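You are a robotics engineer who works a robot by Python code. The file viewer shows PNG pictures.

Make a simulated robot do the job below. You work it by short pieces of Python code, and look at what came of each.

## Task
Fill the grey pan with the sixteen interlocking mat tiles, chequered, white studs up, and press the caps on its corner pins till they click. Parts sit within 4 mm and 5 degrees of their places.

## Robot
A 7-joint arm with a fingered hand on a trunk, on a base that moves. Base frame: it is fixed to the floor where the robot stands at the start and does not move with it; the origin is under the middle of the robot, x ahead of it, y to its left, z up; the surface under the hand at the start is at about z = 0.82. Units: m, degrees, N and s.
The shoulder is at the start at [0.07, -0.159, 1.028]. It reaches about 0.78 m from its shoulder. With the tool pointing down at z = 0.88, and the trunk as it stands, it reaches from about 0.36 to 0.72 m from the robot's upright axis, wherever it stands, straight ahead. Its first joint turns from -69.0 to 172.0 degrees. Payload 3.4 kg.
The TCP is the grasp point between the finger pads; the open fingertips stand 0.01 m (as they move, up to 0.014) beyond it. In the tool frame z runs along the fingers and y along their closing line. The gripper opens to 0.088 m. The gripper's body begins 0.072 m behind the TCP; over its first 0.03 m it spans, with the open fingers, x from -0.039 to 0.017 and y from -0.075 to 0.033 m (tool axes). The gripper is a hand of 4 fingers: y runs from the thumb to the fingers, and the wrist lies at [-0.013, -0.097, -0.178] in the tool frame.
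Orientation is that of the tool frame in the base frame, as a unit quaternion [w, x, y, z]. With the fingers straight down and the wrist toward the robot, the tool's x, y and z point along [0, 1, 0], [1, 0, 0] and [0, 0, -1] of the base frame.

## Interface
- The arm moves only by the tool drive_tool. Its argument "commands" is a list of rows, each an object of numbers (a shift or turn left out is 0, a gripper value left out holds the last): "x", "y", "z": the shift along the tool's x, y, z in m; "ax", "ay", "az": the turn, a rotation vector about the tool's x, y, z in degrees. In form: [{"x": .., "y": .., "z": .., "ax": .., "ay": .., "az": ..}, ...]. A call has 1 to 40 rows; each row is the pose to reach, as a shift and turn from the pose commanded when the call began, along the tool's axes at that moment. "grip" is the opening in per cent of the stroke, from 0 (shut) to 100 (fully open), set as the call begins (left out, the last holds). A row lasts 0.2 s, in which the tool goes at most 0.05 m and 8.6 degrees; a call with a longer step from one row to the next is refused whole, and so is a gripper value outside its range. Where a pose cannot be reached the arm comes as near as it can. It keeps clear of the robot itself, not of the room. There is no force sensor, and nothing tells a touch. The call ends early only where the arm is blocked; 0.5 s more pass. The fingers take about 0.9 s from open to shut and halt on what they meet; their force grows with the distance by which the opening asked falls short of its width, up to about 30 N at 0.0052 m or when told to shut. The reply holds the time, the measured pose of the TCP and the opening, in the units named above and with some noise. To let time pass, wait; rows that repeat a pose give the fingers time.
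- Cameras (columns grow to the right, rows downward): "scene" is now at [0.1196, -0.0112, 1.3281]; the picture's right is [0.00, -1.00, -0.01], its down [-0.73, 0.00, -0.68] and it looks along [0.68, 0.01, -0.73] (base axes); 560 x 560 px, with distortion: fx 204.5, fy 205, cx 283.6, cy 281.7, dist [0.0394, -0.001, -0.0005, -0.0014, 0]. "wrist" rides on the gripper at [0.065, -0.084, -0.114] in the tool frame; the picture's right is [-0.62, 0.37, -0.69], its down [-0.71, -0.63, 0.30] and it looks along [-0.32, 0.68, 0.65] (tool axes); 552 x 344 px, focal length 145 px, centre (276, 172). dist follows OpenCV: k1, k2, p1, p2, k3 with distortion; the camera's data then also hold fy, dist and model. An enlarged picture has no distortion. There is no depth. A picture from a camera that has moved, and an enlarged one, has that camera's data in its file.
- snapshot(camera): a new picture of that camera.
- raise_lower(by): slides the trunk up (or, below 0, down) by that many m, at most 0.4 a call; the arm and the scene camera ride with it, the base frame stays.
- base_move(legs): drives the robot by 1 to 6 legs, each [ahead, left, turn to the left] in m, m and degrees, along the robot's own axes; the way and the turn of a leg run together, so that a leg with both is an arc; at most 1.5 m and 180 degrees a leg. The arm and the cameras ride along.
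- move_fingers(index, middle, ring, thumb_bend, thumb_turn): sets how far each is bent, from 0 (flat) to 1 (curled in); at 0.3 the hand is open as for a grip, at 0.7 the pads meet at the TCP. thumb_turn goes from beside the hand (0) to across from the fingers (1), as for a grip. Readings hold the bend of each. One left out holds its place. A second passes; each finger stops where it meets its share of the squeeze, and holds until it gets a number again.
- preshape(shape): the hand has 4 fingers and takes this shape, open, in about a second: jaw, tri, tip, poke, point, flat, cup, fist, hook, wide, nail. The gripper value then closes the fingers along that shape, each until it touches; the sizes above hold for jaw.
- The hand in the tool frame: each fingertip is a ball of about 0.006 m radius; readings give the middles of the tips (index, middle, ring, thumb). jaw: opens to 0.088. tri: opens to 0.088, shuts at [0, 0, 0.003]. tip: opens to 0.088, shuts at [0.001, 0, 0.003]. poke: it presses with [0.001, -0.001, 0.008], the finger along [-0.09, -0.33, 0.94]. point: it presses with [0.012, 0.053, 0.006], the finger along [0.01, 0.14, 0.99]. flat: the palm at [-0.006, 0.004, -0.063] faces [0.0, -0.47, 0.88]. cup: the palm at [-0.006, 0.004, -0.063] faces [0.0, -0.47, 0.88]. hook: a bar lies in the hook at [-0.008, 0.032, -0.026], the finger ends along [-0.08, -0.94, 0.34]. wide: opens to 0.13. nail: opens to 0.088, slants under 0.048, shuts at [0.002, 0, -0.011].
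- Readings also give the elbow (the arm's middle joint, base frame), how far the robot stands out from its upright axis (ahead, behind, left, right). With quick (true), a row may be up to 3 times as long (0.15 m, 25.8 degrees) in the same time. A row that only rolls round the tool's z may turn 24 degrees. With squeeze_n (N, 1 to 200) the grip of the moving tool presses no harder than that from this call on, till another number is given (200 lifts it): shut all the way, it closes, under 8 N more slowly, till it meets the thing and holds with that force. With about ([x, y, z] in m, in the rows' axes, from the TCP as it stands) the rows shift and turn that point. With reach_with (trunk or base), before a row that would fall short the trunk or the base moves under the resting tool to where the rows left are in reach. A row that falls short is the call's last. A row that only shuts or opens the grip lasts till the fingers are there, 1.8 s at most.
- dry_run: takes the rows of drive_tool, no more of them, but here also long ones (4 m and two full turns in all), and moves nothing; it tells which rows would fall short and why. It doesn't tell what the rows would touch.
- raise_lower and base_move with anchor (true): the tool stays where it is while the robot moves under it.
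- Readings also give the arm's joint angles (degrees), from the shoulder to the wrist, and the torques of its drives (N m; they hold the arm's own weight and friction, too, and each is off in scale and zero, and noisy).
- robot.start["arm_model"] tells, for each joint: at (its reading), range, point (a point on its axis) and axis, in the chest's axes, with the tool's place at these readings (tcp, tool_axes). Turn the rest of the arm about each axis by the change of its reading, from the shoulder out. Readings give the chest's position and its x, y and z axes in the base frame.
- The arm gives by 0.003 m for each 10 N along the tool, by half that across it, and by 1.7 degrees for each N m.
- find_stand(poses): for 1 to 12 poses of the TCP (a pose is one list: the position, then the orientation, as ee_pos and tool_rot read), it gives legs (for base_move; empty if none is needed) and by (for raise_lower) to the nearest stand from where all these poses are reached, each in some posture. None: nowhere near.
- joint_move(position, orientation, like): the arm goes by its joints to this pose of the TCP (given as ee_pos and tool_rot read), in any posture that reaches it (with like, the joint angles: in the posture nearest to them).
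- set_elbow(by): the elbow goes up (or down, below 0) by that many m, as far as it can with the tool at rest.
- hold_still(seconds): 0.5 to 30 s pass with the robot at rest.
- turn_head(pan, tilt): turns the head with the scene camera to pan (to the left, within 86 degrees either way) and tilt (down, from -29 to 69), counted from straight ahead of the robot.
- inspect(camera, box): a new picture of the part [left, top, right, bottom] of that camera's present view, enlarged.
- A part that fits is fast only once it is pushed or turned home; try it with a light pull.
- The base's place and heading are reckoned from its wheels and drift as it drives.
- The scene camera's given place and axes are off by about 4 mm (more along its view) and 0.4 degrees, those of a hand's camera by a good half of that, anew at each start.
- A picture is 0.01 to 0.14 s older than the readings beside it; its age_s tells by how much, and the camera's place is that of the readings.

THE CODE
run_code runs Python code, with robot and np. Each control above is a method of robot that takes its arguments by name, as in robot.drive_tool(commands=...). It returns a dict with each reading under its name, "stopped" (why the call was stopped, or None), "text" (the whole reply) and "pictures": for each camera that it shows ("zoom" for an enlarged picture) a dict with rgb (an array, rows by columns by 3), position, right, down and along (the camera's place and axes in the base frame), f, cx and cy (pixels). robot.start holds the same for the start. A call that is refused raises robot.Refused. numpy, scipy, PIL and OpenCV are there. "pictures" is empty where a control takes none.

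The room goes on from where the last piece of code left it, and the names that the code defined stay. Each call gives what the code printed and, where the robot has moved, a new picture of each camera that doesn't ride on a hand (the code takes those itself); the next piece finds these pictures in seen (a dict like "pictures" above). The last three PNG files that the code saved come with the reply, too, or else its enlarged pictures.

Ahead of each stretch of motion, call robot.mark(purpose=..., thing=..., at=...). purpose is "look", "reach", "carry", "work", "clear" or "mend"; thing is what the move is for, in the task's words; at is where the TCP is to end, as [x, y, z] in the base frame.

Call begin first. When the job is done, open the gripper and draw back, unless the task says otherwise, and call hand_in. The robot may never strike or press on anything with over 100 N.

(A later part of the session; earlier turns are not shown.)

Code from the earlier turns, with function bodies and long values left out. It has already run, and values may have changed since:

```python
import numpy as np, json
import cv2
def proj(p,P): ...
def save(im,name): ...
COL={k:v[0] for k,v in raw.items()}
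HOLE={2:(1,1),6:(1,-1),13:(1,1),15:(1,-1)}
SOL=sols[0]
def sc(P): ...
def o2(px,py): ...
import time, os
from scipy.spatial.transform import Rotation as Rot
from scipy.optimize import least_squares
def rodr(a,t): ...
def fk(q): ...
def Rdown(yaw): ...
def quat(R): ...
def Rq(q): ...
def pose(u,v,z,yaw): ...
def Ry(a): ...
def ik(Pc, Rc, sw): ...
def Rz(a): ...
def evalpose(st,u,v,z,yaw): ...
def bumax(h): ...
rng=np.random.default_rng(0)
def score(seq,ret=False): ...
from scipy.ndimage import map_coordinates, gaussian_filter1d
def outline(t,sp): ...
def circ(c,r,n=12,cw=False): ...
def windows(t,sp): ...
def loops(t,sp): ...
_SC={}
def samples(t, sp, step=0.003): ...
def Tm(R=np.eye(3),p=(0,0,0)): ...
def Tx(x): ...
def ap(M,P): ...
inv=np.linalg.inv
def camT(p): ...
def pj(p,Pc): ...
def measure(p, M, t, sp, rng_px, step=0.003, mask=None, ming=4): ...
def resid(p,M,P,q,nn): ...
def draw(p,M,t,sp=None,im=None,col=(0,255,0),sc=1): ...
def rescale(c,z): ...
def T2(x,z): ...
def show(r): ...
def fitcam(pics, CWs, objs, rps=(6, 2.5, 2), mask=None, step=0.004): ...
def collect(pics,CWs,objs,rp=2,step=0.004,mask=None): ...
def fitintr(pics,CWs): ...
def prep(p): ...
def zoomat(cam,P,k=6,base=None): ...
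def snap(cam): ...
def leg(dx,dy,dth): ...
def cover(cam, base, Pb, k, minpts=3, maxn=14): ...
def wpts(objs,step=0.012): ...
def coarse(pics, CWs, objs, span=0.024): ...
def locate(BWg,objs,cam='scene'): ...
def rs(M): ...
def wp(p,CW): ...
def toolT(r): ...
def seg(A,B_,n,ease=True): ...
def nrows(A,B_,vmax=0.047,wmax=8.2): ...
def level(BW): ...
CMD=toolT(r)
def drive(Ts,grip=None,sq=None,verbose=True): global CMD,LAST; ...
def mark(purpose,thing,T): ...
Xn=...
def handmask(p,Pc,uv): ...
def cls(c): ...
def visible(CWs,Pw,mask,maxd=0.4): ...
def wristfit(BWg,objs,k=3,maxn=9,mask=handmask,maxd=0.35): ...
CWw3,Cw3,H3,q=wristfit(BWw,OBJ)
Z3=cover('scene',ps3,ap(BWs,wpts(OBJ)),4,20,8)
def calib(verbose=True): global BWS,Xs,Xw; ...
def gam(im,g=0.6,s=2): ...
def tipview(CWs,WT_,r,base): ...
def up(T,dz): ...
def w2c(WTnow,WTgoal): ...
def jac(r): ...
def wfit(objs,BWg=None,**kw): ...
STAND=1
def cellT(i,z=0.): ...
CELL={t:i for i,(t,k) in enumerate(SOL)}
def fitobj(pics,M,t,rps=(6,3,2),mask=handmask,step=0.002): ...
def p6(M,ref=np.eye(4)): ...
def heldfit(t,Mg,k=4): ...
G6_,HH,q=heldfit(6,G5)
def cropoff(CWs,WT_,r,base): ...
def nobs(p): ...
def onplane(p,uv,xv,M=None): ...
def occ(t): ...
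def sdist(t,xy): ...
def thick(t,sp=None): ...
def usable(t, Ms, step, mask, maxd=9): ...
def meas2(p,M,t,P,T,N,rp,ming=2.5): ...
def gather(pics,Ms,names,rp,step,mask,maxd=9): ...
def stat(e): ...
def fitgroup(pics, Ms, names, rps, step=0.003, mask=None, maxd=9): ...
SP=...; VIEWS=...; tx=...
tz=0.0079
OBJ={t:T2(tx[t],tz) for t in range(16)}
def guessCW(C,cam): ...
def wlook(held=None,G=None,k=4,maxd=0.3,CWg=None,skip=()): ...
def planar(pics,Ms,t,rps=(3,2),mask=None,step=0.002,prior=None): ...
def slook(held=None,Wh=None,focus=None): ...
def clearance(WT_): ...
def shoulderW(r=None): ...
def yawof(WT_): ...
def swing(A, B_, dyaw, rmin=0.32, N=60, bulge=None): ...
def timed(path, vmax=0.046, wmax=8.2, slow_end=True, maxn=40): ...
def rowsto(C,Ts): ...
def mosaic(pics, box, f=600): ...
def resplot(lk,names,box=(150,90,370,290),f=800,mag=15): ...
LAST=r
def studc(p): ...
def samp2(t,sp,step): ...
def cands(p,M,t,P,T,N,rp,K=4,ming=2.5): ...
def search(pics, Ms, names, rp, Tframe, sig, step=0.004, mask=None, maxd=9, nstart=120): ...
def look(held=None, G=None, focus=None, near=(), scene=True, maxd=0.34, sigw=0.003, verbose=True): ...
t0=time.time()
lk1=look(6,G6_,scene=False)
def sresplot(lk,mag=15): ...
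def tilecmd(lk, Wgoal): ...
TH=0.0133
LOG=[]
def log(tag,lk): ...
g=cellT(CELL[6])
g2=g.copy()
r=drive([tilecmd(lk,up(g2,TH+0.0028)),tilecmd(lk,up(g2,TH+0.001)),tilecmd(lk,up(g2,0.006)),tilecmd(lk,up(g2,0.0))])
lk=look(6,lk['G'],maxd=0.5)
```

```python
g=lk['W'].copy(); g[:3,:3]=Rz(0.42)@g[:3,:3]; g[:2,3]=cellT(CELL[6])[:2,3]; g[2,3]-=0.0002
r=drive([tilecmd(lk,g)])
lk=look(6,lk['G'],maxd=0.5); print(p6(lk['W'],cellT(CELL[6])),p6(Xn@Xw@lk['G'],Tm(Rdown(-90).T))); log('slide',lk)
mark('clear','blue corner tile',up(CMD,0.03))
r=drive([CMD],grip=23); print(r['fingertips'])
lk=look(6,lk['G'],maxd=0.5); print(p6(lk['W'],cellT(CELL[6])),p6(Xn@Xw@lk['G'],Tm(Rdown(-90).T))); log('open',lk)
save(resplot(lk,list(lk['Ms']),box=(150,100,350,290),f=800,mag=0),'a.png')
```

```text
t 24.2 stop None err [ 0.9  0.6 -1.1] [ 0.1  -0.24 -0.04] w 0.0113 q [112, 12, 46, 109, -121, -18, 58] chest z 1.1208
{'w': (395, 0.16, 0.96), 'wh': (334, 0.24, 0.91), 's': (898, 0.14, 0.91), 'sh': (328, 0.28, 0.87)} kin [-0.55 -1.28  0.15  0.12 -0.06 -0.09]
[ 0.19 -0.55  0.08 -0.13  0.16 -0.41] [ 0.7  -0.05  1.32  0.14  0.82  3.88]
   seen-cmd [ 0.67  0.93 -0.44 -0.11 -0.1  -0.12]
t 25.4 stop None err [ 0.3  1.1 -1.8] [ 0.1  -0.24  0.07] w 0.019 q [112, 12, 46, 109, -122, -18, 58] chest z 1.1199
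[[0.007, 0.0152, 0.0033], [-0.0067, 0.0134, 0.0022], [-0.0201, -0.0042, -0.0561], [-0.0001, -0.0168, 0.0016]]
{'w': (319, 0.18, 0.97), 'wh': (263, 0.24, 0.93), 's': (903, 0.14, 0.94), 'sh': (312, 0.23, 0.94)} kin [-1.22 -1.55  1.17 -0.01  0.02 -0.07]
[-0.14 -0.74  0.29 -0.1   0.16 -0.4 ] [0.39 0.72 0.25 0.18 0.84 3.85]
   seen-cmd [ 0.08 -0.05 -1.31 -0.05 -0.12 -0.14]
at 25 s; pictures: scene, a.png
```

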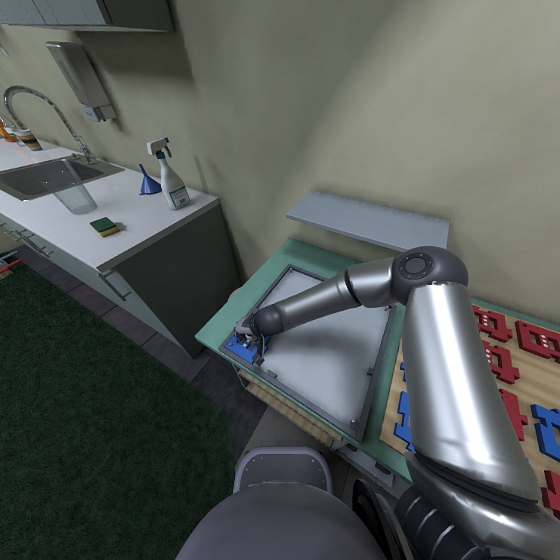

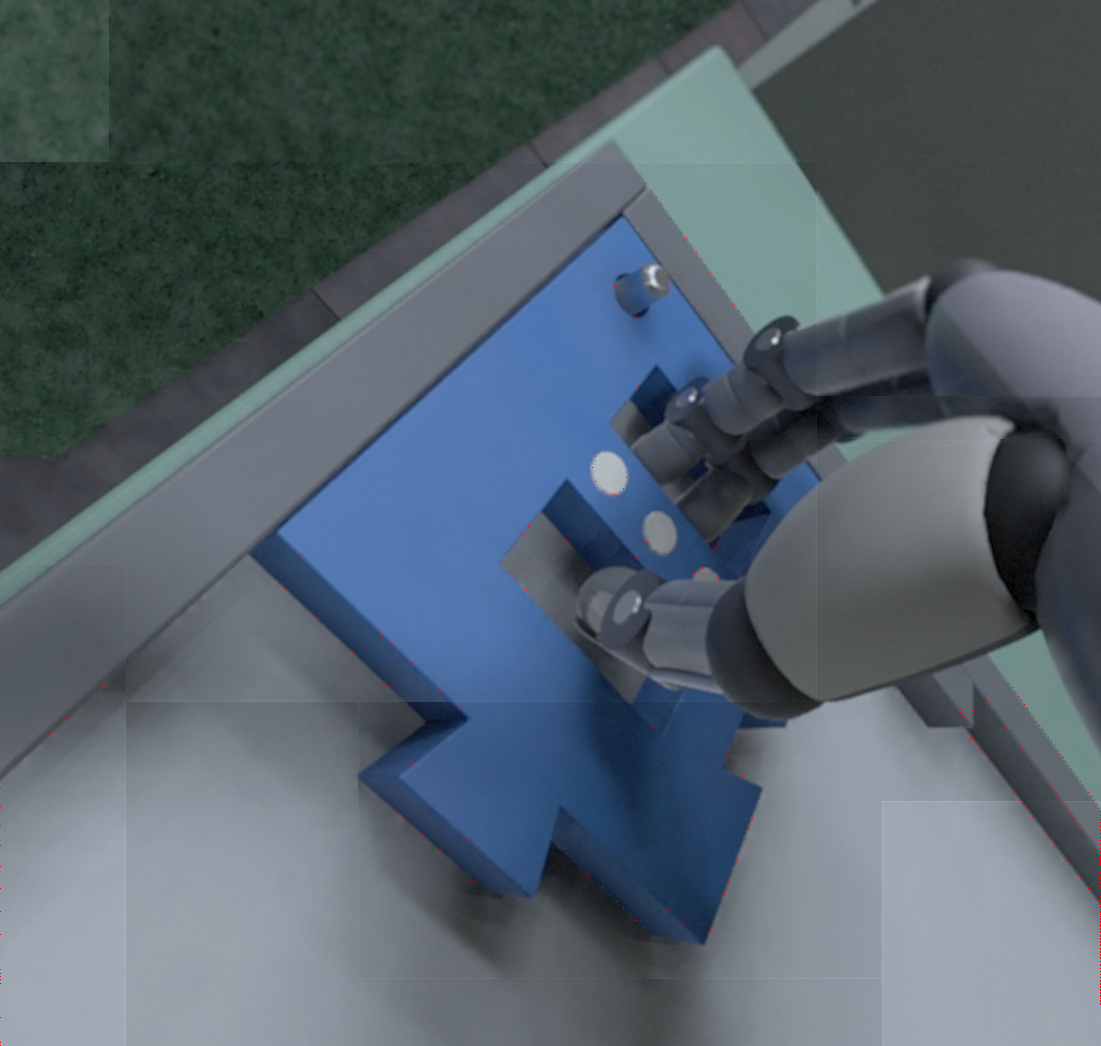

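```python
def graspT(Wt,yaw,depth=0.0015,dy=0.0005):
    a=np.degrees(np.arctan2(Wt[1,0],Wt[0,0])); a=(a+45)%90-45
    R=Rdown(yaw+a); return Tm(R,np.array([Wt[0,3],Wt[1,3],Wt[2,3]-depth])+R[:,1]*dy)
Wt=lk['W'].copy(); Wt[:3,3]=cellT(CELL[6])[:3,3]+[0,-0.00065,0.0002]
mark('mend','blue corner tile',BWS[1]@Wt)
r=drive([w2c(lk['WT'],graspT(Wt,90,0.0018))]); print(r['fingertips'],r['chest axes'][2])
r=drive([CMD],grip=14.5,sq=200); print(r['fingertips'],r['chest axes'][2])
def Gof(Wt): return guessCW(camT(snap('wrist')),'wrist')@Wt
lk=look(6,inv(Xn@Xw)@inv(graspT(Wt,90,0.0018))@Wt,maxd=0.5); print(p6(lk['W'],cellT(CELL[6])),p6(Xn@Xw@lk['G'],Tm(Rdown(-90).T))); log('regrip',lk)
save(resplot(lk,list(lk['Ms']),box=(200,130,330,260),f=1100,mag=0),'a.png')
```

```text
t 26.2 stop None err [-0.2  1.1 -0.4] [-0.3  -0.22 -0.22] w 0.0187 q [110, 14, 49, 109, -124, -22, 62] chest z 1.1207
[[0.007, 0.0152, 0.0033], [-0.0071, 0.0127, 0.0034], [-0.0201, -0.0042, -0.0561], [-0.0001, -0.0168, 0.0016]] [0.0003, -0.0109, 0.9999]
t 27.3 stop None err [0.5 0.7 0.4] [ 0.05 -0.12  0.02] w 0.0132 q [110, 13, 49, 109, -124, -22, 62] chest z 1.1207
[[0.0062, 0.011, 0.0018], [-0.0057, 0.0096, 0.0021], [-0.0209, -0.0061, -0.053], [0.0009, -0.0115, 0.0026]] [0.0008, -0.0105, 0.9999]
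{'w': (256, 0.13, 0.93), 'wh': (335, 0.24, 0.88), 's': (897, 0.13, 0.92), 'sh': (301, 0.3, 0.8)} kin [ 0.43 -2.25  1.68 -0.04  0.04 -0.06]
[ 0.47  0.06  0.53 -0.47  0.36 -0.31] [-0.2  -0.45 -0.63  0.28  0.22  0.05]
   seen-cmd [ 0.36  0.61  0.19 -0.24  0.02  0.  ]
at 27 s; pictures: scene, a.png
```

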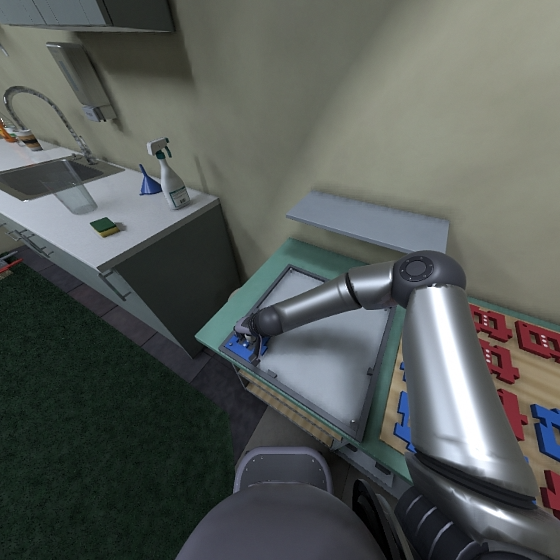

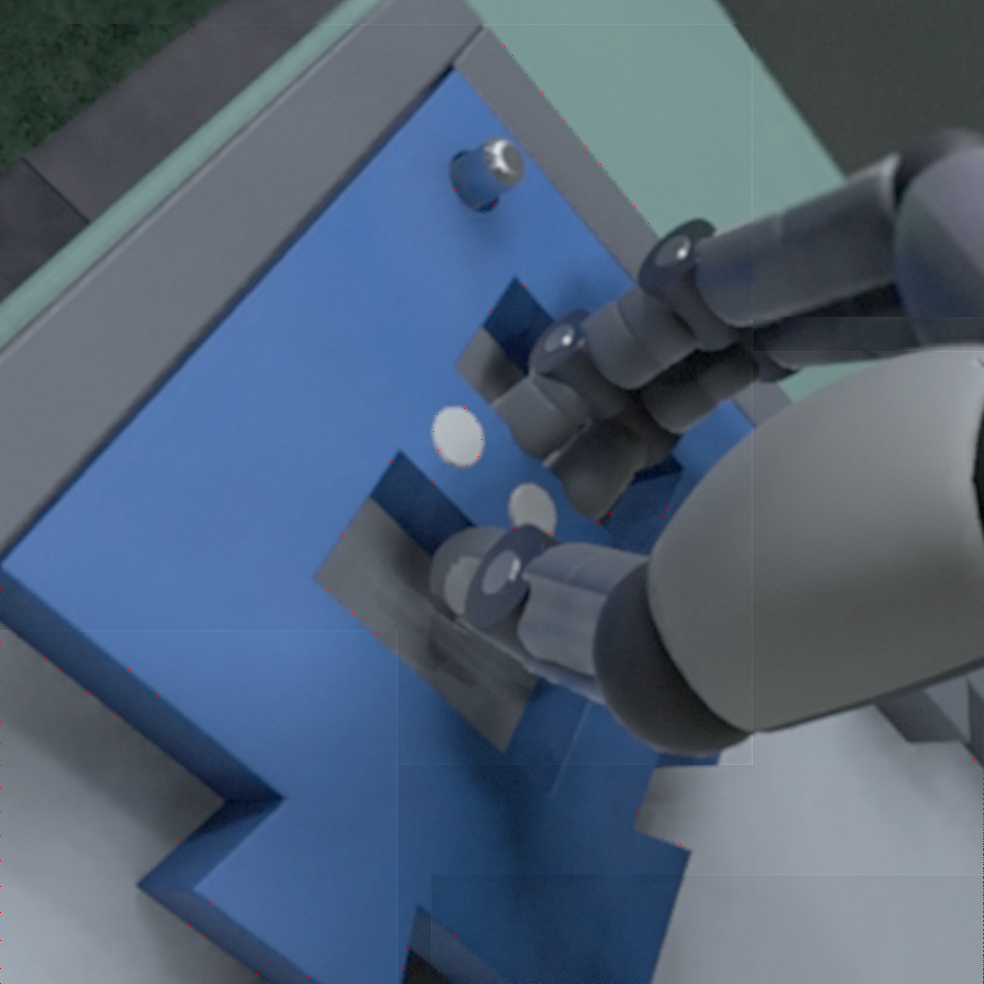

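```python
g=lk['W'].copy(); g[:3,:3]=Rz(0.31)@g[:3,:3]; g[:2,3]=cellT(CELL[6])[:2,3]; g[2,3]+=0.0006
r=drive([tilecmd(lk,g)]); print(r['fingertips'],r['chest axes'][2],r['joint torques'])
lk=look(6,lk['G'],maxd=0.5); print(p6(lk['W'],cellT(CELL[6])),p6(Xn@Xw@lk['G'],Tm(Rdown(-90).T))); log('shift',lk)
```

```text
t 28.1 stop None err [0.8 1.  0.3] [ 0.05 -0.12  0.33] w 0.0144 q [110, 13, 49, 109, -124, -22, 62] chest z 1.1206
[[0.0074, 0.012, 0.0028], [-0.0067, 0.0108, 0.0028], [-0.0202, -0.0043, -0.0543], [0.0, -0.0131, 0.0018]] [0.0009, -0.0102, 0.9999] [11.07, 1.12, 4.63, -1.02, -0.08, 0.03, -0.02]
{'w': (263, 0.12, 0.94), 'wh': (315, 0.26, 0.86), 's': (892, 0.13, 0.94), 'sh': (301, 0.29, 0.84)} kin [ 0.23 -2.41  1.73 -0.06  0.07 -0.03]
[ 0.65  0.3   0.64 -0.5   0.33  0.09] [-0.64 -0.42 -0.19  0.32  0.22 -0.29]
   seen-cmd [ 0.58  0.89  0.14 -0.24 -0.01 -0.26]
at 28 s; pictures: scene, 361_zoom.png, 362_zoom.png, 363_zoom.png
```

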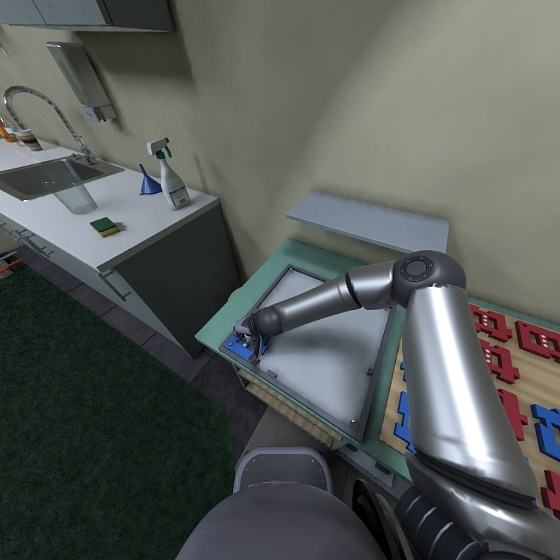

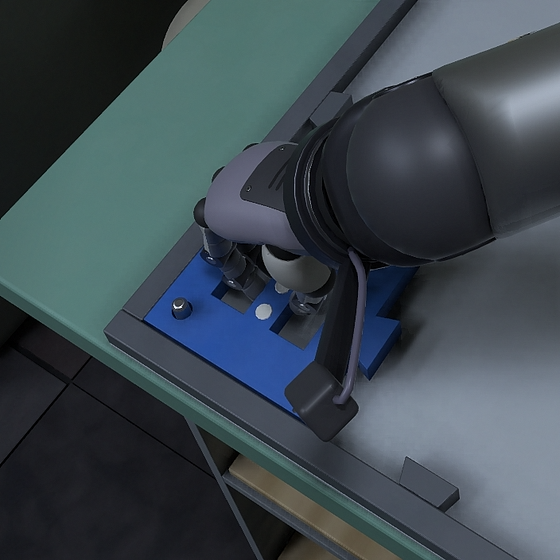

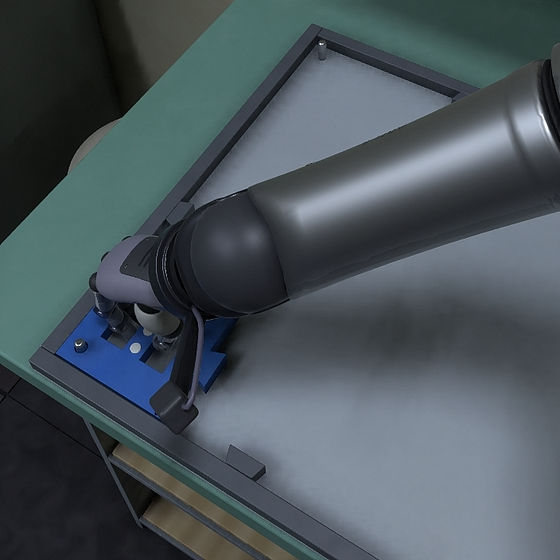

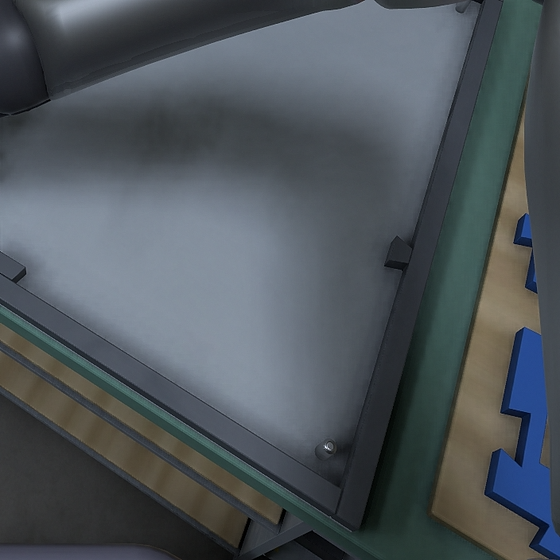

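```python
def classres(pics,Ms,mask,tag):
    R={}
    for p,t,P,q,nn,wt,I in gather(pics,Ms,list(Ms),2,0.003,mask):
        Pa,Ta,Na,n,nt=samp2(t,SP,0.003); o=inv(Ms[t])[:3,3]; vw=o-P; ds=np.linalg.norm(vw,axis=1); vw/=ds[:,None]; face=(vw*Na[I]).sum(1)
        e=-resid(p,Ms[t],P,q,nn); mm=1e-4/np.abs(((pj(p,ap(Ms[t],P+1e-4*Na[I]))-pj(p,ap(Ms[t],P)))*nn).sum(1))*1000
        c=np.where(I>=nt,'bot',np.where(I>=n,'stud',np.where(face>0,'near','sil')))
        for a,b,m_ in zip(c,e,mm): R.setdefault((COL.get(t,'g'),a),[]).append((b,b*m_))
    print(tag,{k:(len(v),*np.round(np.median(v,0),2).tolist()) for k,v in sorted(R.items())})
ob=dict(OBJ); ob[6]=T2(tx[6],tz)
for (pics,cw,mk),tag in zip(VIEWS,['s1','s2','s3','w near','w far']): classres(pics,{t:cw@M for t,M in ob.items()},mk,tag)
classres(lk['pics'],lk['Ms'],handmask,'now w'); classres(lk['spics'],{t:lk['cw']['s']@M for t,M in lk['ob'].items()},None,'now s')
save(resplot(lk,list(lk['Ms']),box=(60,60,420,344),f=520,mag=20),'a.png')
im=sresplot(lk,20); save(cv2.resize(im[450:950,170:870],None,fx=2,fy=2,interpolation=cv2.INTER_CUBIC),'b.png')
```

```text
s1 {('b', np.str_('bot')): (1642, 0.09, 0.09), ('b', np.str_('near')): (2184, -0.03, -0.02), ('b', np.str_('sil')): (2446, -0.0, -0.0), ('b', np.str_('stud')): (671, 0.08, 0.07), ('g', np.str_('bot')): (738, -0.08, -0.08), ('g', np.str_('near')): (990, 0.14, 0.14), ('g', np.str_('sil')): (1569, -0.05, -0.03), ('r', np.str_('bot')): (1774, 0.16, 0.15), ('r', np.str_('near')): (2252, -0.04, -0.03), ('r', np.str_('sil')): (2375, 0.09, 0.08), ('r', np.str_('stud')): (636, 0.06, 0.05)}
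s2 {('b', np.str_('bot')): (715, -0.04, -0.03), ('b', np.str_('near')): (879, 0.02, 0.02), ('b', np.str_('sil')): (859, -0.18, -0.14), ('b', np.str_('stud')): (269, 0.15, 0.1), ('g', np.str_('bot')): (513, -0.18, -0.16), ('g', np.str_('near')): (715, 0.03, 0.02), ('g', np.str_('sil')): (749, 0.08, 0.07), ('r', np.str_('bot')): (930, 0.12, 0.08), ('r', np.str_('near')): (1072, -0.06, -0.05), ('r', np.str_('sil')): (1017, 0.1, 0.09), ('r', np.str_('stud')): (288, 0.03, 0.02)}
s3 {('b', np.str_('bot')): (902, -0.01, -0.01), ('b', np.str_('near')): (1078, 0.04, 0.03), ('b', np.str_('sil')): (1028, -0.13, -0.1), ('b', np.str_('stud')): (346, 0.12, 0.08), ('g', np.str_('bot')): (485, -0.17, -0.17), ('g', np.str_('near')): (684, 0.02, 0.01), ('g', np.str_('sil')): (723, 0.09, 0.06), ('r', np.str_('bot')): (924, 0.12, 0.08), ('r', np.str_('near')): (1117, -0.07, -0.05), ('r', np.str_('sil')): (1120, 0.11, 0.08), ('r', np.str_('stud')): (290, 0.03, 0.02)}
w near {('b', np.str_('bot')): (242, -0.2, -0.13), ('b', np.str_('near')): (383, 0.21, 0.1), ('b', np.str_('sil')): (367, 0.14, 0.12), ('b', np.str_('stud')): (120, -0.18, -0.09), ('r', np.str_('bot')): (197, -0.49, -0.17), ('r', np.str_('near')): (275, -0.0, -0.0), ('r', np.str_('sil')): (411, 0.08, 0.03), ('r', np.str_('stud')): (81, -0.29, -0.1)}
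w far {('b', np.str_('bot')): (571, -0.2, -0.13), ('b', np.str_('near')): (624, 0.29, 0.18), ('b', np.str_('sil')): (488, 0.04, 0.03), ('b', np.str_('stud')): (131, -0.2, -0.13), ('g', np.str_('bot')): (444, -0.32, -0.18), ('g', np.str_('near')): (575, -0.13, -0.06), ('g', np.str_('sil')): (614, -0.1, -0.06), ('r', np.str_('bot')): (540, -0.27, -0.22), ('r', np.str_('near')): (617, 0.16, 0.13), ('r', np.str_('sil')): (593, -0.03, -0.02), ('r', np.str_('stud')): (163, -0.28, -0.21)}
now w {('b', np.str_('bot')): (53, 0.11, 0.02), ('b', np.str_('near')): (73, -0.12, -0.03), ('b', np.str_('sil')): (55, -0.17, -0.06), ('b', np.str_('stud')): (39, 0.01, 0.0), ('g', np.str_('bot')): (104, -0.06, -0.05), ('g', np.str_('near')): (78, 0.01, 0.0), ('g', np.str_('sil')): (86, -0.28, -0.06)}
now s {('b', np.str_('bot')): (58, -0.13, -0.09), ('b', np.str_('near')): (60, -0.07, -0.04), ('b', np.str_('sil')): (53, -0.69, -0.46), ('b', np.str_('stud')): (50, -0.11, -0.07), ('g', np.str_('bot')): (343, 0.06, 0.06), ('g', np.str_('near')): (561, -0.03, -0.02), ('g', np.str_('sil')): (582, 0.07, 0.05)}
at 28 s; pictures: a.png, b.png
```

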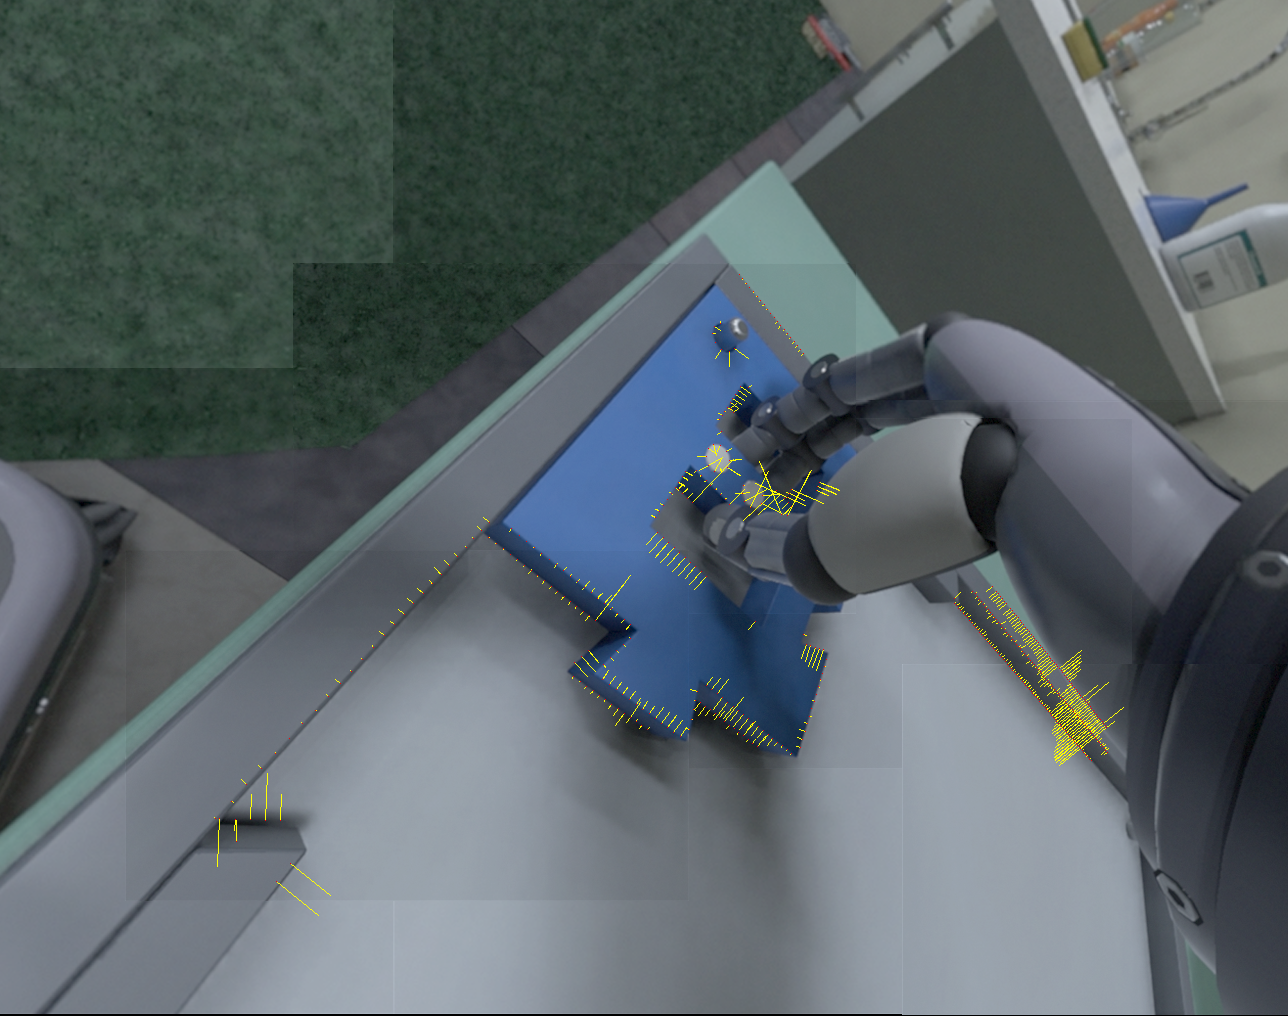

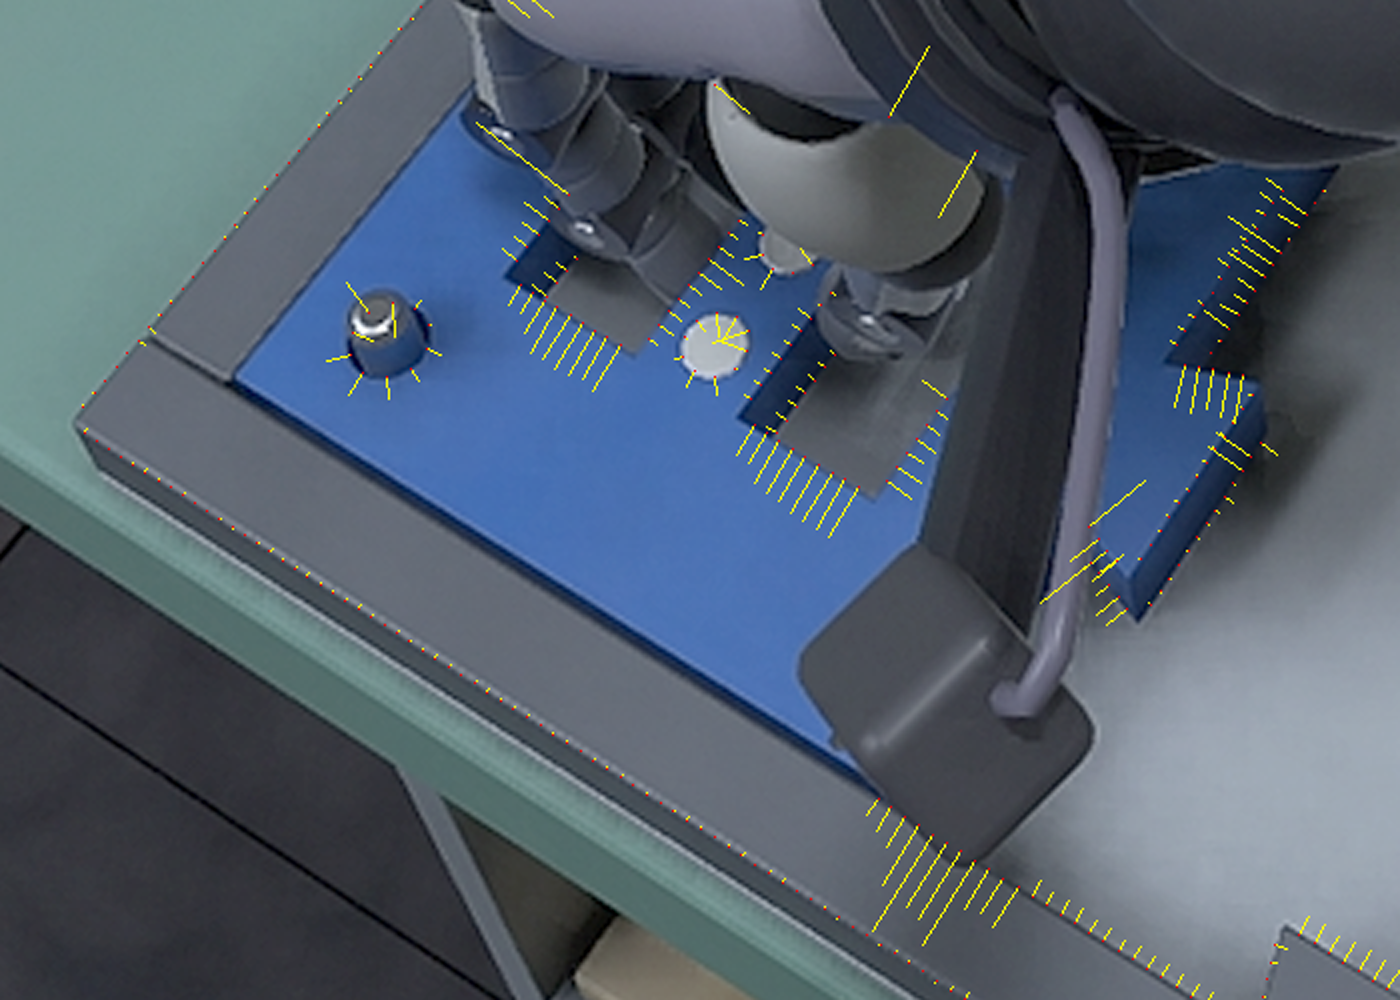

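```python
SP.update(th=0.0132,ph=0.0131); TH=0.0132
hp=np.array([(496,415),(515,400),(540,395),(530,368),(545,338),(590,312),(645,288),(735,320),(815,385),(860,365),(960,345),(1104,350),(1104,688),(745,688),(722,620),(715,545),(690,490),(660,455),(620,470),(575,472),(530,458),(503,440)])/2
HM=np.zeros((344,552),np.uint8); cv2.fillPoly(HM,[np.round(hp).astype(np.int32)],1); HM=cv2.dilate(HM,np.ones((3,3),np.uint8))>0
def usable(t,Ms,step,mask,maxd=9,gapedges=None):
    P,T,N,n,nt=samp2(t,SP,step); M=Ms[t]; Pc=ap(M,P); dist=np.linalg.norm(Pc,axis=1); ok=(Pc[:,2]>0.025)&(dist<maxd)
    o=inv(M)[:3,3]; vw=o-P; vw/=np.linalg.norm(vw,axis=1)[:,None]; face=(vw*N).sum(1); isb=np.arange(len(P))>=nt; poly=isb|(np.arange(len(P))<n)
    fpx=500 if mask is handmask else 900; wpx=face*0.013*fpx/dist   # apparent width of the side face
    ok&=~(isb&(wpx<3.5)); ok&=~(poly&~isb&(wpx>0.6)&(wpx<3.5))
    if t=='pan': ok&=~(isb&(np.abs(P[:,:2]).max(1)>0.205))
    for t2,M2 in Ms.items():
        if t2!='pan' and t!='pan' and np.linalg.norm(M2[:3,3]-M[:3,3])>0.2: continue
        Mi=inv(M2); o2=Mi[:3,3]; Q=ap(Mi,Pc)
        for lv in (0,-0.33,-0.66,-1):
            z=lv*thick(t2); lam=(z-o2[2])/(Q[:,2]-o2[2]); front=Q[:,2]<z-0.002
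            X=o2[:2]+(Q[:,:2]-o2[:2])*lam[:,None]; ok&=~(front&(sdist(t2,X)<(0.0002 if t2==t else 0.0012)))
        if t2!=t:
            Q2=ap(Mi,ap(M,P+N*0.002)); adj=poly&(Q2[:,2]<0.002)&(Q2[:,2]>-0.0145)&(sdist(t2,Q2[:,:2])<0.0004)
            ok&=~(adj&(isb|(0.0008*fpx/dist<2.2)|(np.abs(face)>0.5)))
    if mask is not None: ok[ok]&=~mask(None,Pc[ok],None)
    return P[ok],T[ok],N[ok],np.nonzero(ok)[0]
_cover=cover
def cover(cam,base,Pb,k,minpts=3,maxn=14): return _cover(cam,base,Pb,k,min(minpts,3) if cam=='wrist' else minpts,maxn)
lk=look(6,lk['G'],maxd=0.5); print(p6(lk['W'],cellT(CELL[6])),p6(Xn@Xw@lk['G'],Tm(Rdown(-90).T))); log('shift',lk)
lk1=look(6,lk['G'],maxd=0.5,scene=False); print(p6(lk1['W'],cellT(CELL[6])))
save(resplot(lk,list(lk['Ms']),box=(60,60,420,344),f=520,mag=20),'a.png')
im=sresplot(lk,20); save(cv2.resize(im[450:950,170:870],None,fx=2,fy=2,interpolation=cv2.INTER_CUBIC),'b.png')
```

```text
{'w': (128, 0.1, 0.98), 'wh': (309, 0.18, 0.96), 's': (737, 0.12, 0.94), 'sh': (285, 0.26, 0.85)} kin [ 0.23 -2.12  1.35  0.09  0.13  0.03]
[ 0.89  0.6   0.03 -0.36  0.41  0.09] [-0.87 -0.41  0.04  0.33  0.25 -0.23]
   seen-cmd [ 0.58  1.18 -0.24 -0.08  0.05 -0.2 ]
{'w': (129, 0.1, 0.98), 'wh': (304, 0.15, 0.96)} kin [ 0.31 -1.66  1.12 -0.01  0.12 -0.01]
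[ 0.97  1.06 -0.19 -0.47  0.41  0.04]
at 28 s; pictures: a.png, b.png
```

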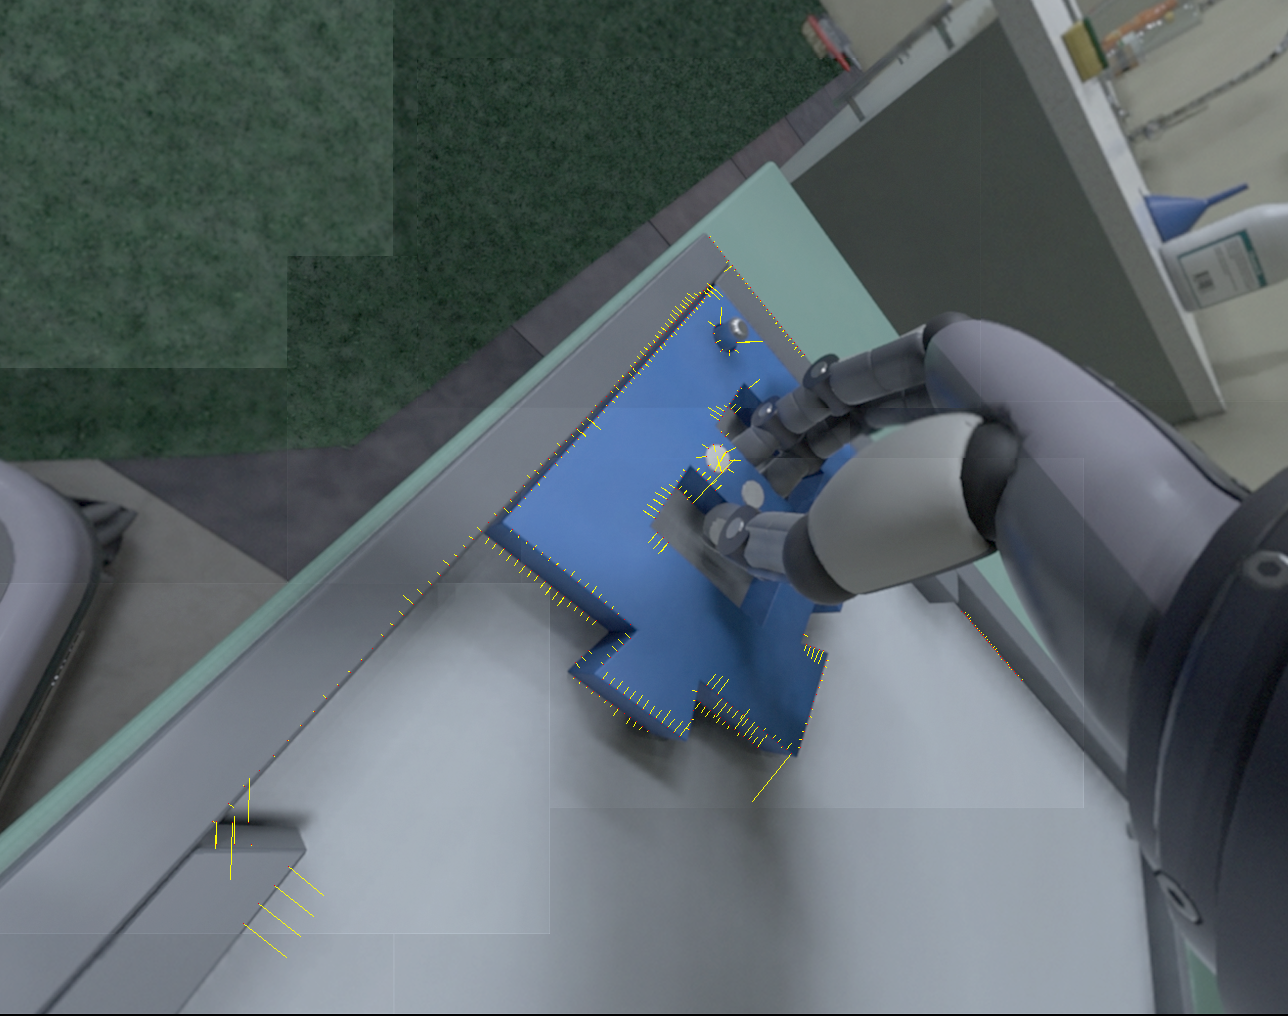

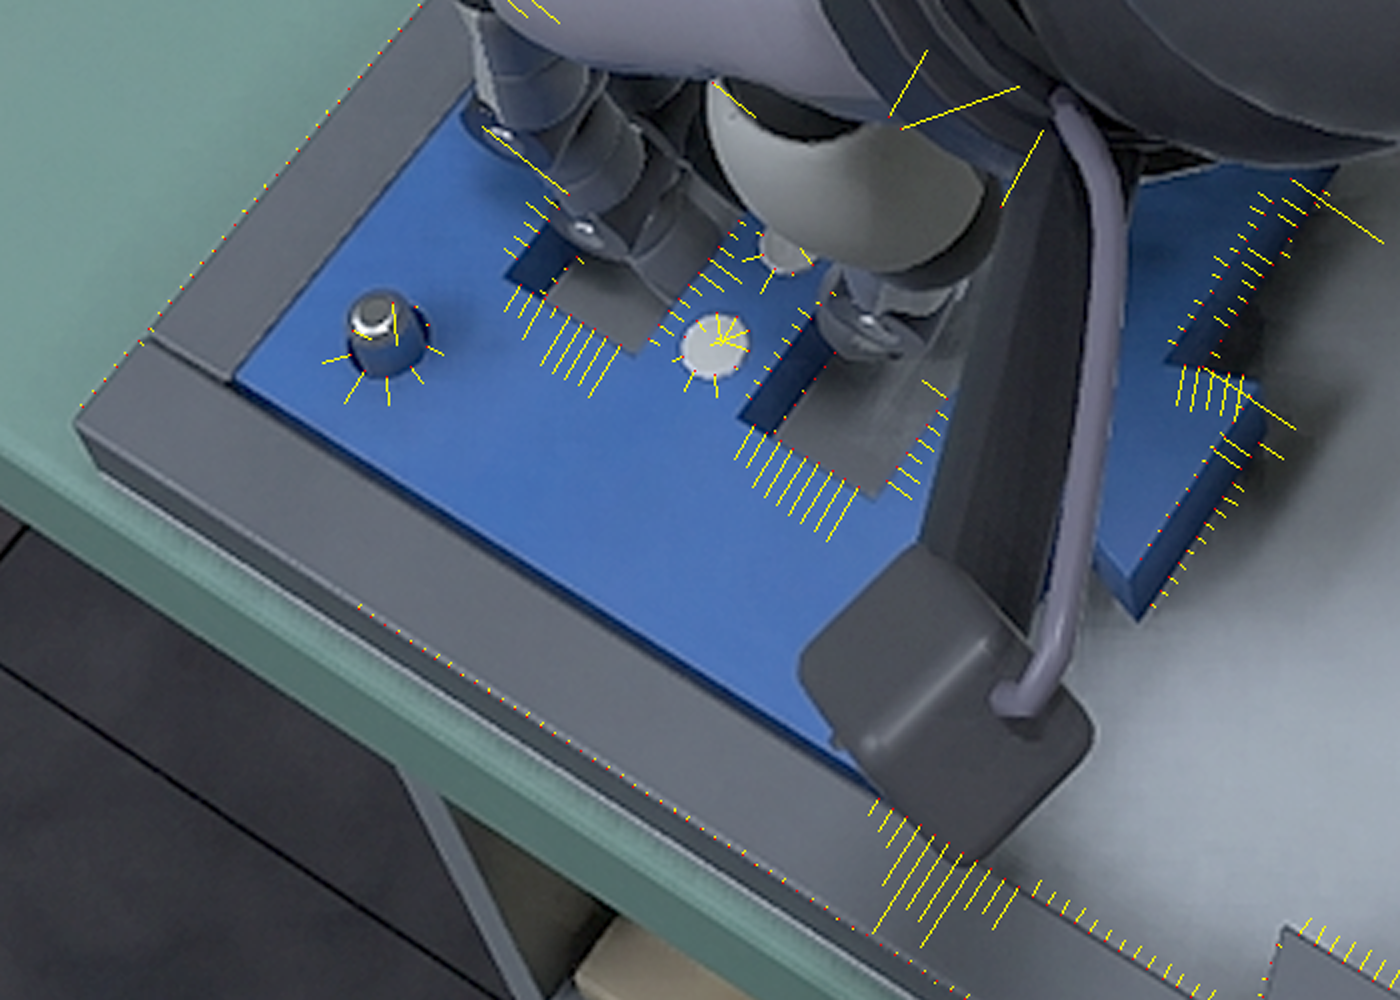

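```python
_usable=usable
def usable(t,Ms,step,mask,maxd=9):
    P,T,N,idx=_usable(t,Ms,step,mask,maxd)
    if t=='pan' and len(P):
        o=inv(Ms[t])[:3,3]; vw=o-P; vw/=np.linalg.norm(vw,axis=1)[:,None]; k=~((np.abs(P[:,:2]).max(1)<0.205)&((vw*N).sum(1)<0.1)); return P[k],T[k],N[k],idx[k]
    return P,T,N,idx
lk=look(6,lk['G'],maxd=0.5); print(p6(lk['W'],cellT(CELL[6])))
mark('clear','blue corner tile',up(CMD,0.03))
r=drive([CMD],grip=25); print(r['fingertips'],r['chest axes'][2])
OBJ[6]=cellT(CELL[6])
def baseW(r=None):
    r=r or LAST; x,y,h=r['robot x, y, heading']; M=inv(BWS[STAND])@Tm(Rz(h),(x,y,0)); return M[0,3],M[1,3],np.degrees(np.arctan2(M[1,0],M[0,0]))
print(baseW())
def pickT(t,yaw,dz=0.0007,lean=0.):
    R=Rdown(yaw)@Rot.from_euler('y',lean,degrees=True).as_matrix(); return Tm(R,np.array([tx[t][0],tx[t][1],tz+dz]))
def placeT(t,yaw,lean=0.):
    return cellT(CELL[t])@inv(T2(tx[t],tz))@pickT(t,yaw,lean=lean)
def thin(path,n): return [path[int(round(i))] for i in np.linspace(0,len(path)-1,n+1)[1:]]
def trial(t,yaw,y0,Wnow=None,lean=0.):
    Wnow=inv(BWS[STAND])@CMD if Wnow is None else Wnow; k=SOL[CELL[t]][1]; dy={0:0,1:-90,2:180 if yaw<0 else -180,3:90}[k]
    A=up(Wnow,0.03); Pk=pickT(t,yaw,lean=lean); Pl=placeT(t,yaw,lean)
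    p1=swing(A,up(Pk,0.02),yaw-y0); p2=swing(up(Pk,0.03),up(Pl,0.035),dy)
    Ts=[A]+thin(p1,15)+[Pk,up(Pk,0.03)]+thin(p2,15)+[Pl]
    rows=[];prev=0
    rows=rowsto(CMD,[BWS[STAND]@T for T in Ts])
    try: txt=robot.dry_run(commands=rows)['text'].split('\n')[0]
    except robot.Refused as e: txt='refused '+str(e)
    print(t,yaw,'clear',np.round(np.min([clearance(T) for T in p1+p2+[Pk,Pl]],0),3),txt[:260])
for t,yaw in [(14,180),(14,-180),(14,0),(11,0),(10,-90),(10,90),(5,-90),(5,90),(9,0),(4,-90),(13,0),(13,180),(12,-90),(8,0),(15,0),(0,0),(7,-90)]: trial(t,yaw,90)
```

```text
{'w': (64, 0.06, 0.97), 'wh': (373, 0.21, 0.94), 's': (613, 0.09, 0.95), 'sh': (290, 0.21, 0.92)} kin [-0.35 -2.09  1.34  0.09  0.03 -0.08]
[ 0.33  0.64 -0.05 -0.43  0.28 -0.03]
t 29.6 stop None err [-1.3  0.5 -1.2] [ 0.05 -0.12  0.33] w 0.0208 q [110, 14, 49, 109, -124, -22, 62] chest z 1.1206
[[0.0076, 0.0146, 0.0029], [-0.0077, 0.0131, 0.0016], [-0.0202, -0.0043, -0.0543], [-0.0007, -0.0168, 0.0028]] [0.0007, -0.0107, 0.9999]
(np.float64(-0.4657144352640711), np.float64(-0.14905688714315196), np.float64(30.439638568882977))
14 180 clear [0.14  0.331 0.147] every row is in reach
14 -180 clear [0.098 0.259 0.147] every row is in reach
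14 0 clear [0.06  0.221 0.183] would fall short: row 34 (row 34: the arm would meet the robot's body; short by 0.019 m and 0.0 degrees; another posture of the arm reaches the last pose; with reach_with the robot looks for a place from which the rows are in reach)
11 0 clear [0.113 0.243 0.052] would fall short: row 33, 34 (row 33: the arm would meet the robot's body; short by 0.039 m and 3.0 degrees; another posture of the arm reaches the last pose; with reach_with the robot looks for a place from which the rows are in reach)
10 -90 clear [0.089 0.242 0.191] would fall short: row 33, 34 (row 33: the arm would meet the robot's body; short by 0.011 m and 0.0 degrees; another posture of the arm reaches the last pose; with reach_with the robot looks for a place from which the rows are in reach)
10 90 clear [0.127 0.3   0.099] would fall short: row 31, 32, 33 (row 31: joint 4 at its end (1 is at the shoulder); short by 0.009 m and 0.0 degrees; another posture of the arm reaches the last pose; with reach_with the robot looks for a place from which the rows are in reach)
5 -90 clear [0.025 0.152 0.322] every row is in reach
5 90 clear [0.051 0.188 0.23 ] every row is in reach
9 0 clear [0.092 0.252 0.314] every row is in reach
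4 -90 clear [-0.008  0.1    0.453] every row is in reach
13 0 clear [0.018 0.154 0.314] would fall short: row 16, 17, 18 (row 16: joint 2, 5 at its end (1 is at the shoulder); short by 0.03 m and 3.0 degrees; another posture of the arm reaches the last pose; with reach_with the robot looks for a place from which the rows are in reach)
13 180 clear [-0.007  0.19   0.278] every row is in reach
12 -90 clear [0.172 0.329 0.453] would fall short: row 13, 14, 15, 16, 17, 18, 19, 20 (row 13: joint 4 at its end (1 is at the shoulder); short by 0.02 m and 6.0 degrees; another posture of the arm reaches the last pose; with reach_with the robot looks for a place from which the rows are in r
8 0 clear [-0.008  0.19   0.445] every row is in reach
15 0 clear [-0.008  0.19   0.052] would fall short: row 34 (row 34: the arm is stretched; short by 0.03 m and 0.0 degrees; the last pose is in reach with the trunk moved by -0.05 m; with reach_with the robot looks for a place from which the rows are in reach)
0 0 clear [-0.008  0.065  0.445] would fall short: row 32, 33, 34 (row 32: the arm is stretched; short by 0.032 m and 5.0 degrees; no clear posture reaches the last pose from here; it does with the base 0.071 m ahead and 0.071 to the left; it does with the tool turned by [19.0, -23.0, 0.0] de
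7 -90 clear [0.055 0.147 0.06 ] would fall short: row 16, 17, 18 (row 16: the arm is stretched; short by 0.023 m and 5.0 degrees; another posture of the arm reaches the last pose; with reach_with the robot looks for a place from which the rows are in reach)
at 30 s; pictures: scene, 398_zoom.png, 399_zoom.png, 400_zoom.png
```

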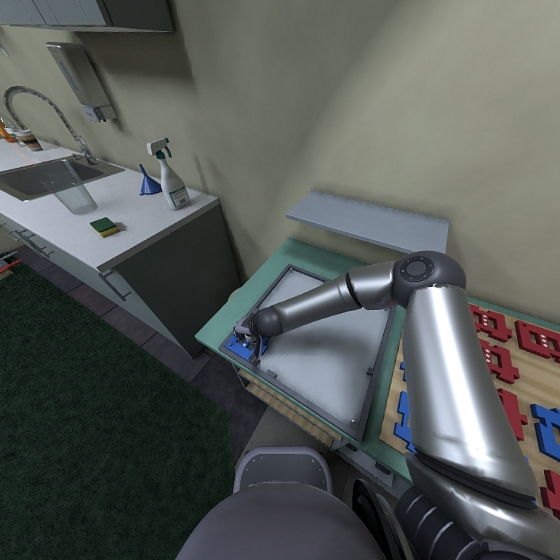

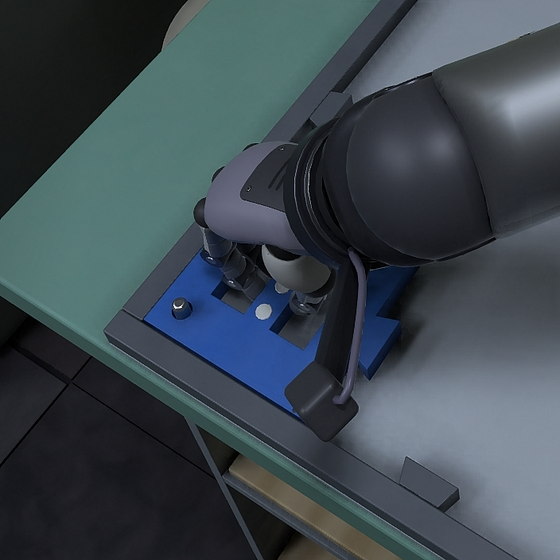

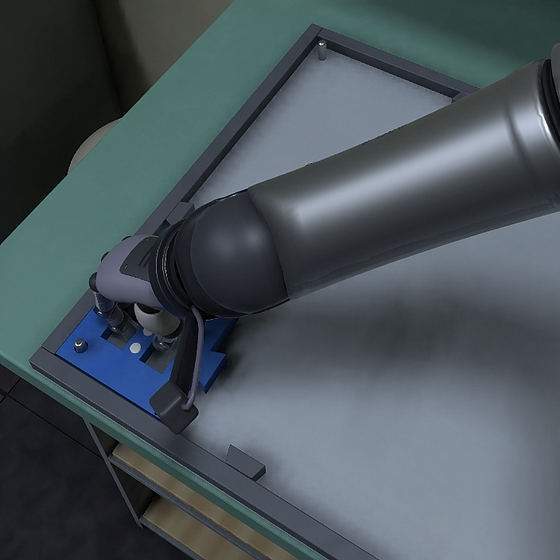

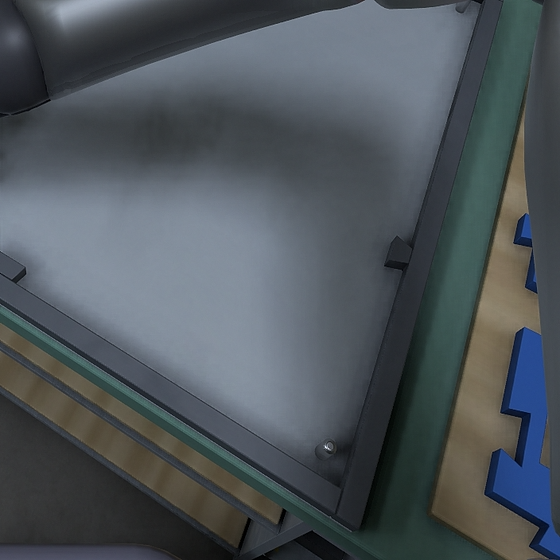

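```python
NAME={t:('red' if COL[t]=='r' else 'blue')+(' corner tile' if t in HOLE else ' mat tile') for t in range(16)}
OFF=np.array([0.0002,0.0018,-0.0002]); EY=-0.0007
def cmdof(WT_):  # command pose that should put the tool at WT_
    M=WT_.copy(); M[:3,3]-=OFF+M[:3,1]*EY; return BWS[STAND]@M
def wof(C):
    M=inv(BWS[STAND])@C; M[:3,3]+=OFF+M[:3,1]*EY; return M
YAW=90.
def contyaw(WT_): return YAW+((yawof(WT_)-YAW+180)%360-180)
def zprof(path,zmid):
    n=len(path); out=[]
    for i,T in enumerate(path):
        s=i/(n-1); b=min(1,min(s,1-s)/0.15); b=b*b*(3-2*b); out.append(up(T,max(0,zmid-T[2,3])*b))
    return out
def go(Ws,check=True,**kw):
    Ts=[cmdof(W) for W in Ws]
    if check:
        d=robot.dry_run(commands=rowsto(CMD,Ts))['text']
        if not d.startswith('every row'): raise RuntimeError(d)
    return drive(Ts,**kw)
def reach(t,yaw,lean=0.,dz=0.019,grip=26,bulge=None,rmin=0.32):
    global YAW
    W0_=wof(CMD); y0=contyaw(W0_); Pk=pickT(t,yaw,0,lean); A=W0_.copy(); A[2,3]=max(A[2,3],0.029)
    pre=[] if A[2,3]-W0_[2,3]<0.005 else [up(W0_,0.4*(A[2,3]-W0_[2,3])),A]
    B_=up(Pk,0.026); path=zprof(swing(A,B_,yaw-y0,bulge=bulge,rmin=rmin),0.042); print('clear',np.round(np.min([clearance(T) for T in pre+path+[Pk]],0),3))
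    post=[up(Pk,dz)] if dz>0.015 else [up(Pk,0.017),up(Pk,0.008),up(Pk,dz)]
    mark('reach',NAME[t],cmdof(Pk)); r=go(pre+timed(path)+post,grip=grip); YAW=yaw; return r
def scenefit(names,rps=(4,2,1.6)):
    # planar poses of lying tiles from the scene camera
    b=snap('scene'); C=camT(b); cw=guessCW(C,'scene'); ms=lambda:{t:cw@M for t,M in OBJ.items()}
    Pw=wpts({t:M for t,M in OBJ.items() if M[1,3]>-0.5}); pics=cover('scene',b,ap(BWS[STAND],Pw),5,15,12)
    cw=search(pics,ms(),[t for t in OBJ if t not in names] if len(names)<5 else list(OBJ),7,cw,[.0015,.0015,.001,.002,.002,.002],0.005,nstart=40)@cw
    D,q=fitgroup(pics,ms(),[t for t in OBJ if t not in names],(2,1.6),0.004); cw=D@cw; out={}
    for t in names:
        z=[zoomat('scene',ap(BWS[STAND],OBJ[t][:3,3]),6,b)]; M,qq=planar(z,ms(),t,rps)
        if qq: out[t]=inv(cw)@M; print(t,divmod(CELL[t],4),p6(out[t],cellT(CELL[t]))[[0,1,5]],qq)
    return out,cw,C
r=reach(14,180)
o,cw_,C_=scenefit([6]); OBJ.update(o)
lk=look(scene=False); log('hover',lk); print(p6(lk['WT'],pickT(14,180,0)))
```

```text
clear [0.139 0.331 0.147]
t 35.0 stop None err [ 0.2  1.6 -1.9] [ 0.17  0.15 -0.04] w 0.023 q [103, 33, -73, 92, -141, 70, -74] chest z 1.1212
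6 (3, 0) [0.6  0.51 0.  ] (371, 0.15, 0.97)
{'w': (1439, 0.38, 0.91)} kin [-0.71 -3.28  0.09  0.03  0.08 -0.03]
   seen-cmd [ 0.25  0.9   0.29 -0.17 -0.    0.03]
[-0.65 -0.9  19.49 -0.17 -0.    0.03]
at 35 s; pictures: scene, 443_zoom.png, 444_zoom.png, 445_zoom.png
```

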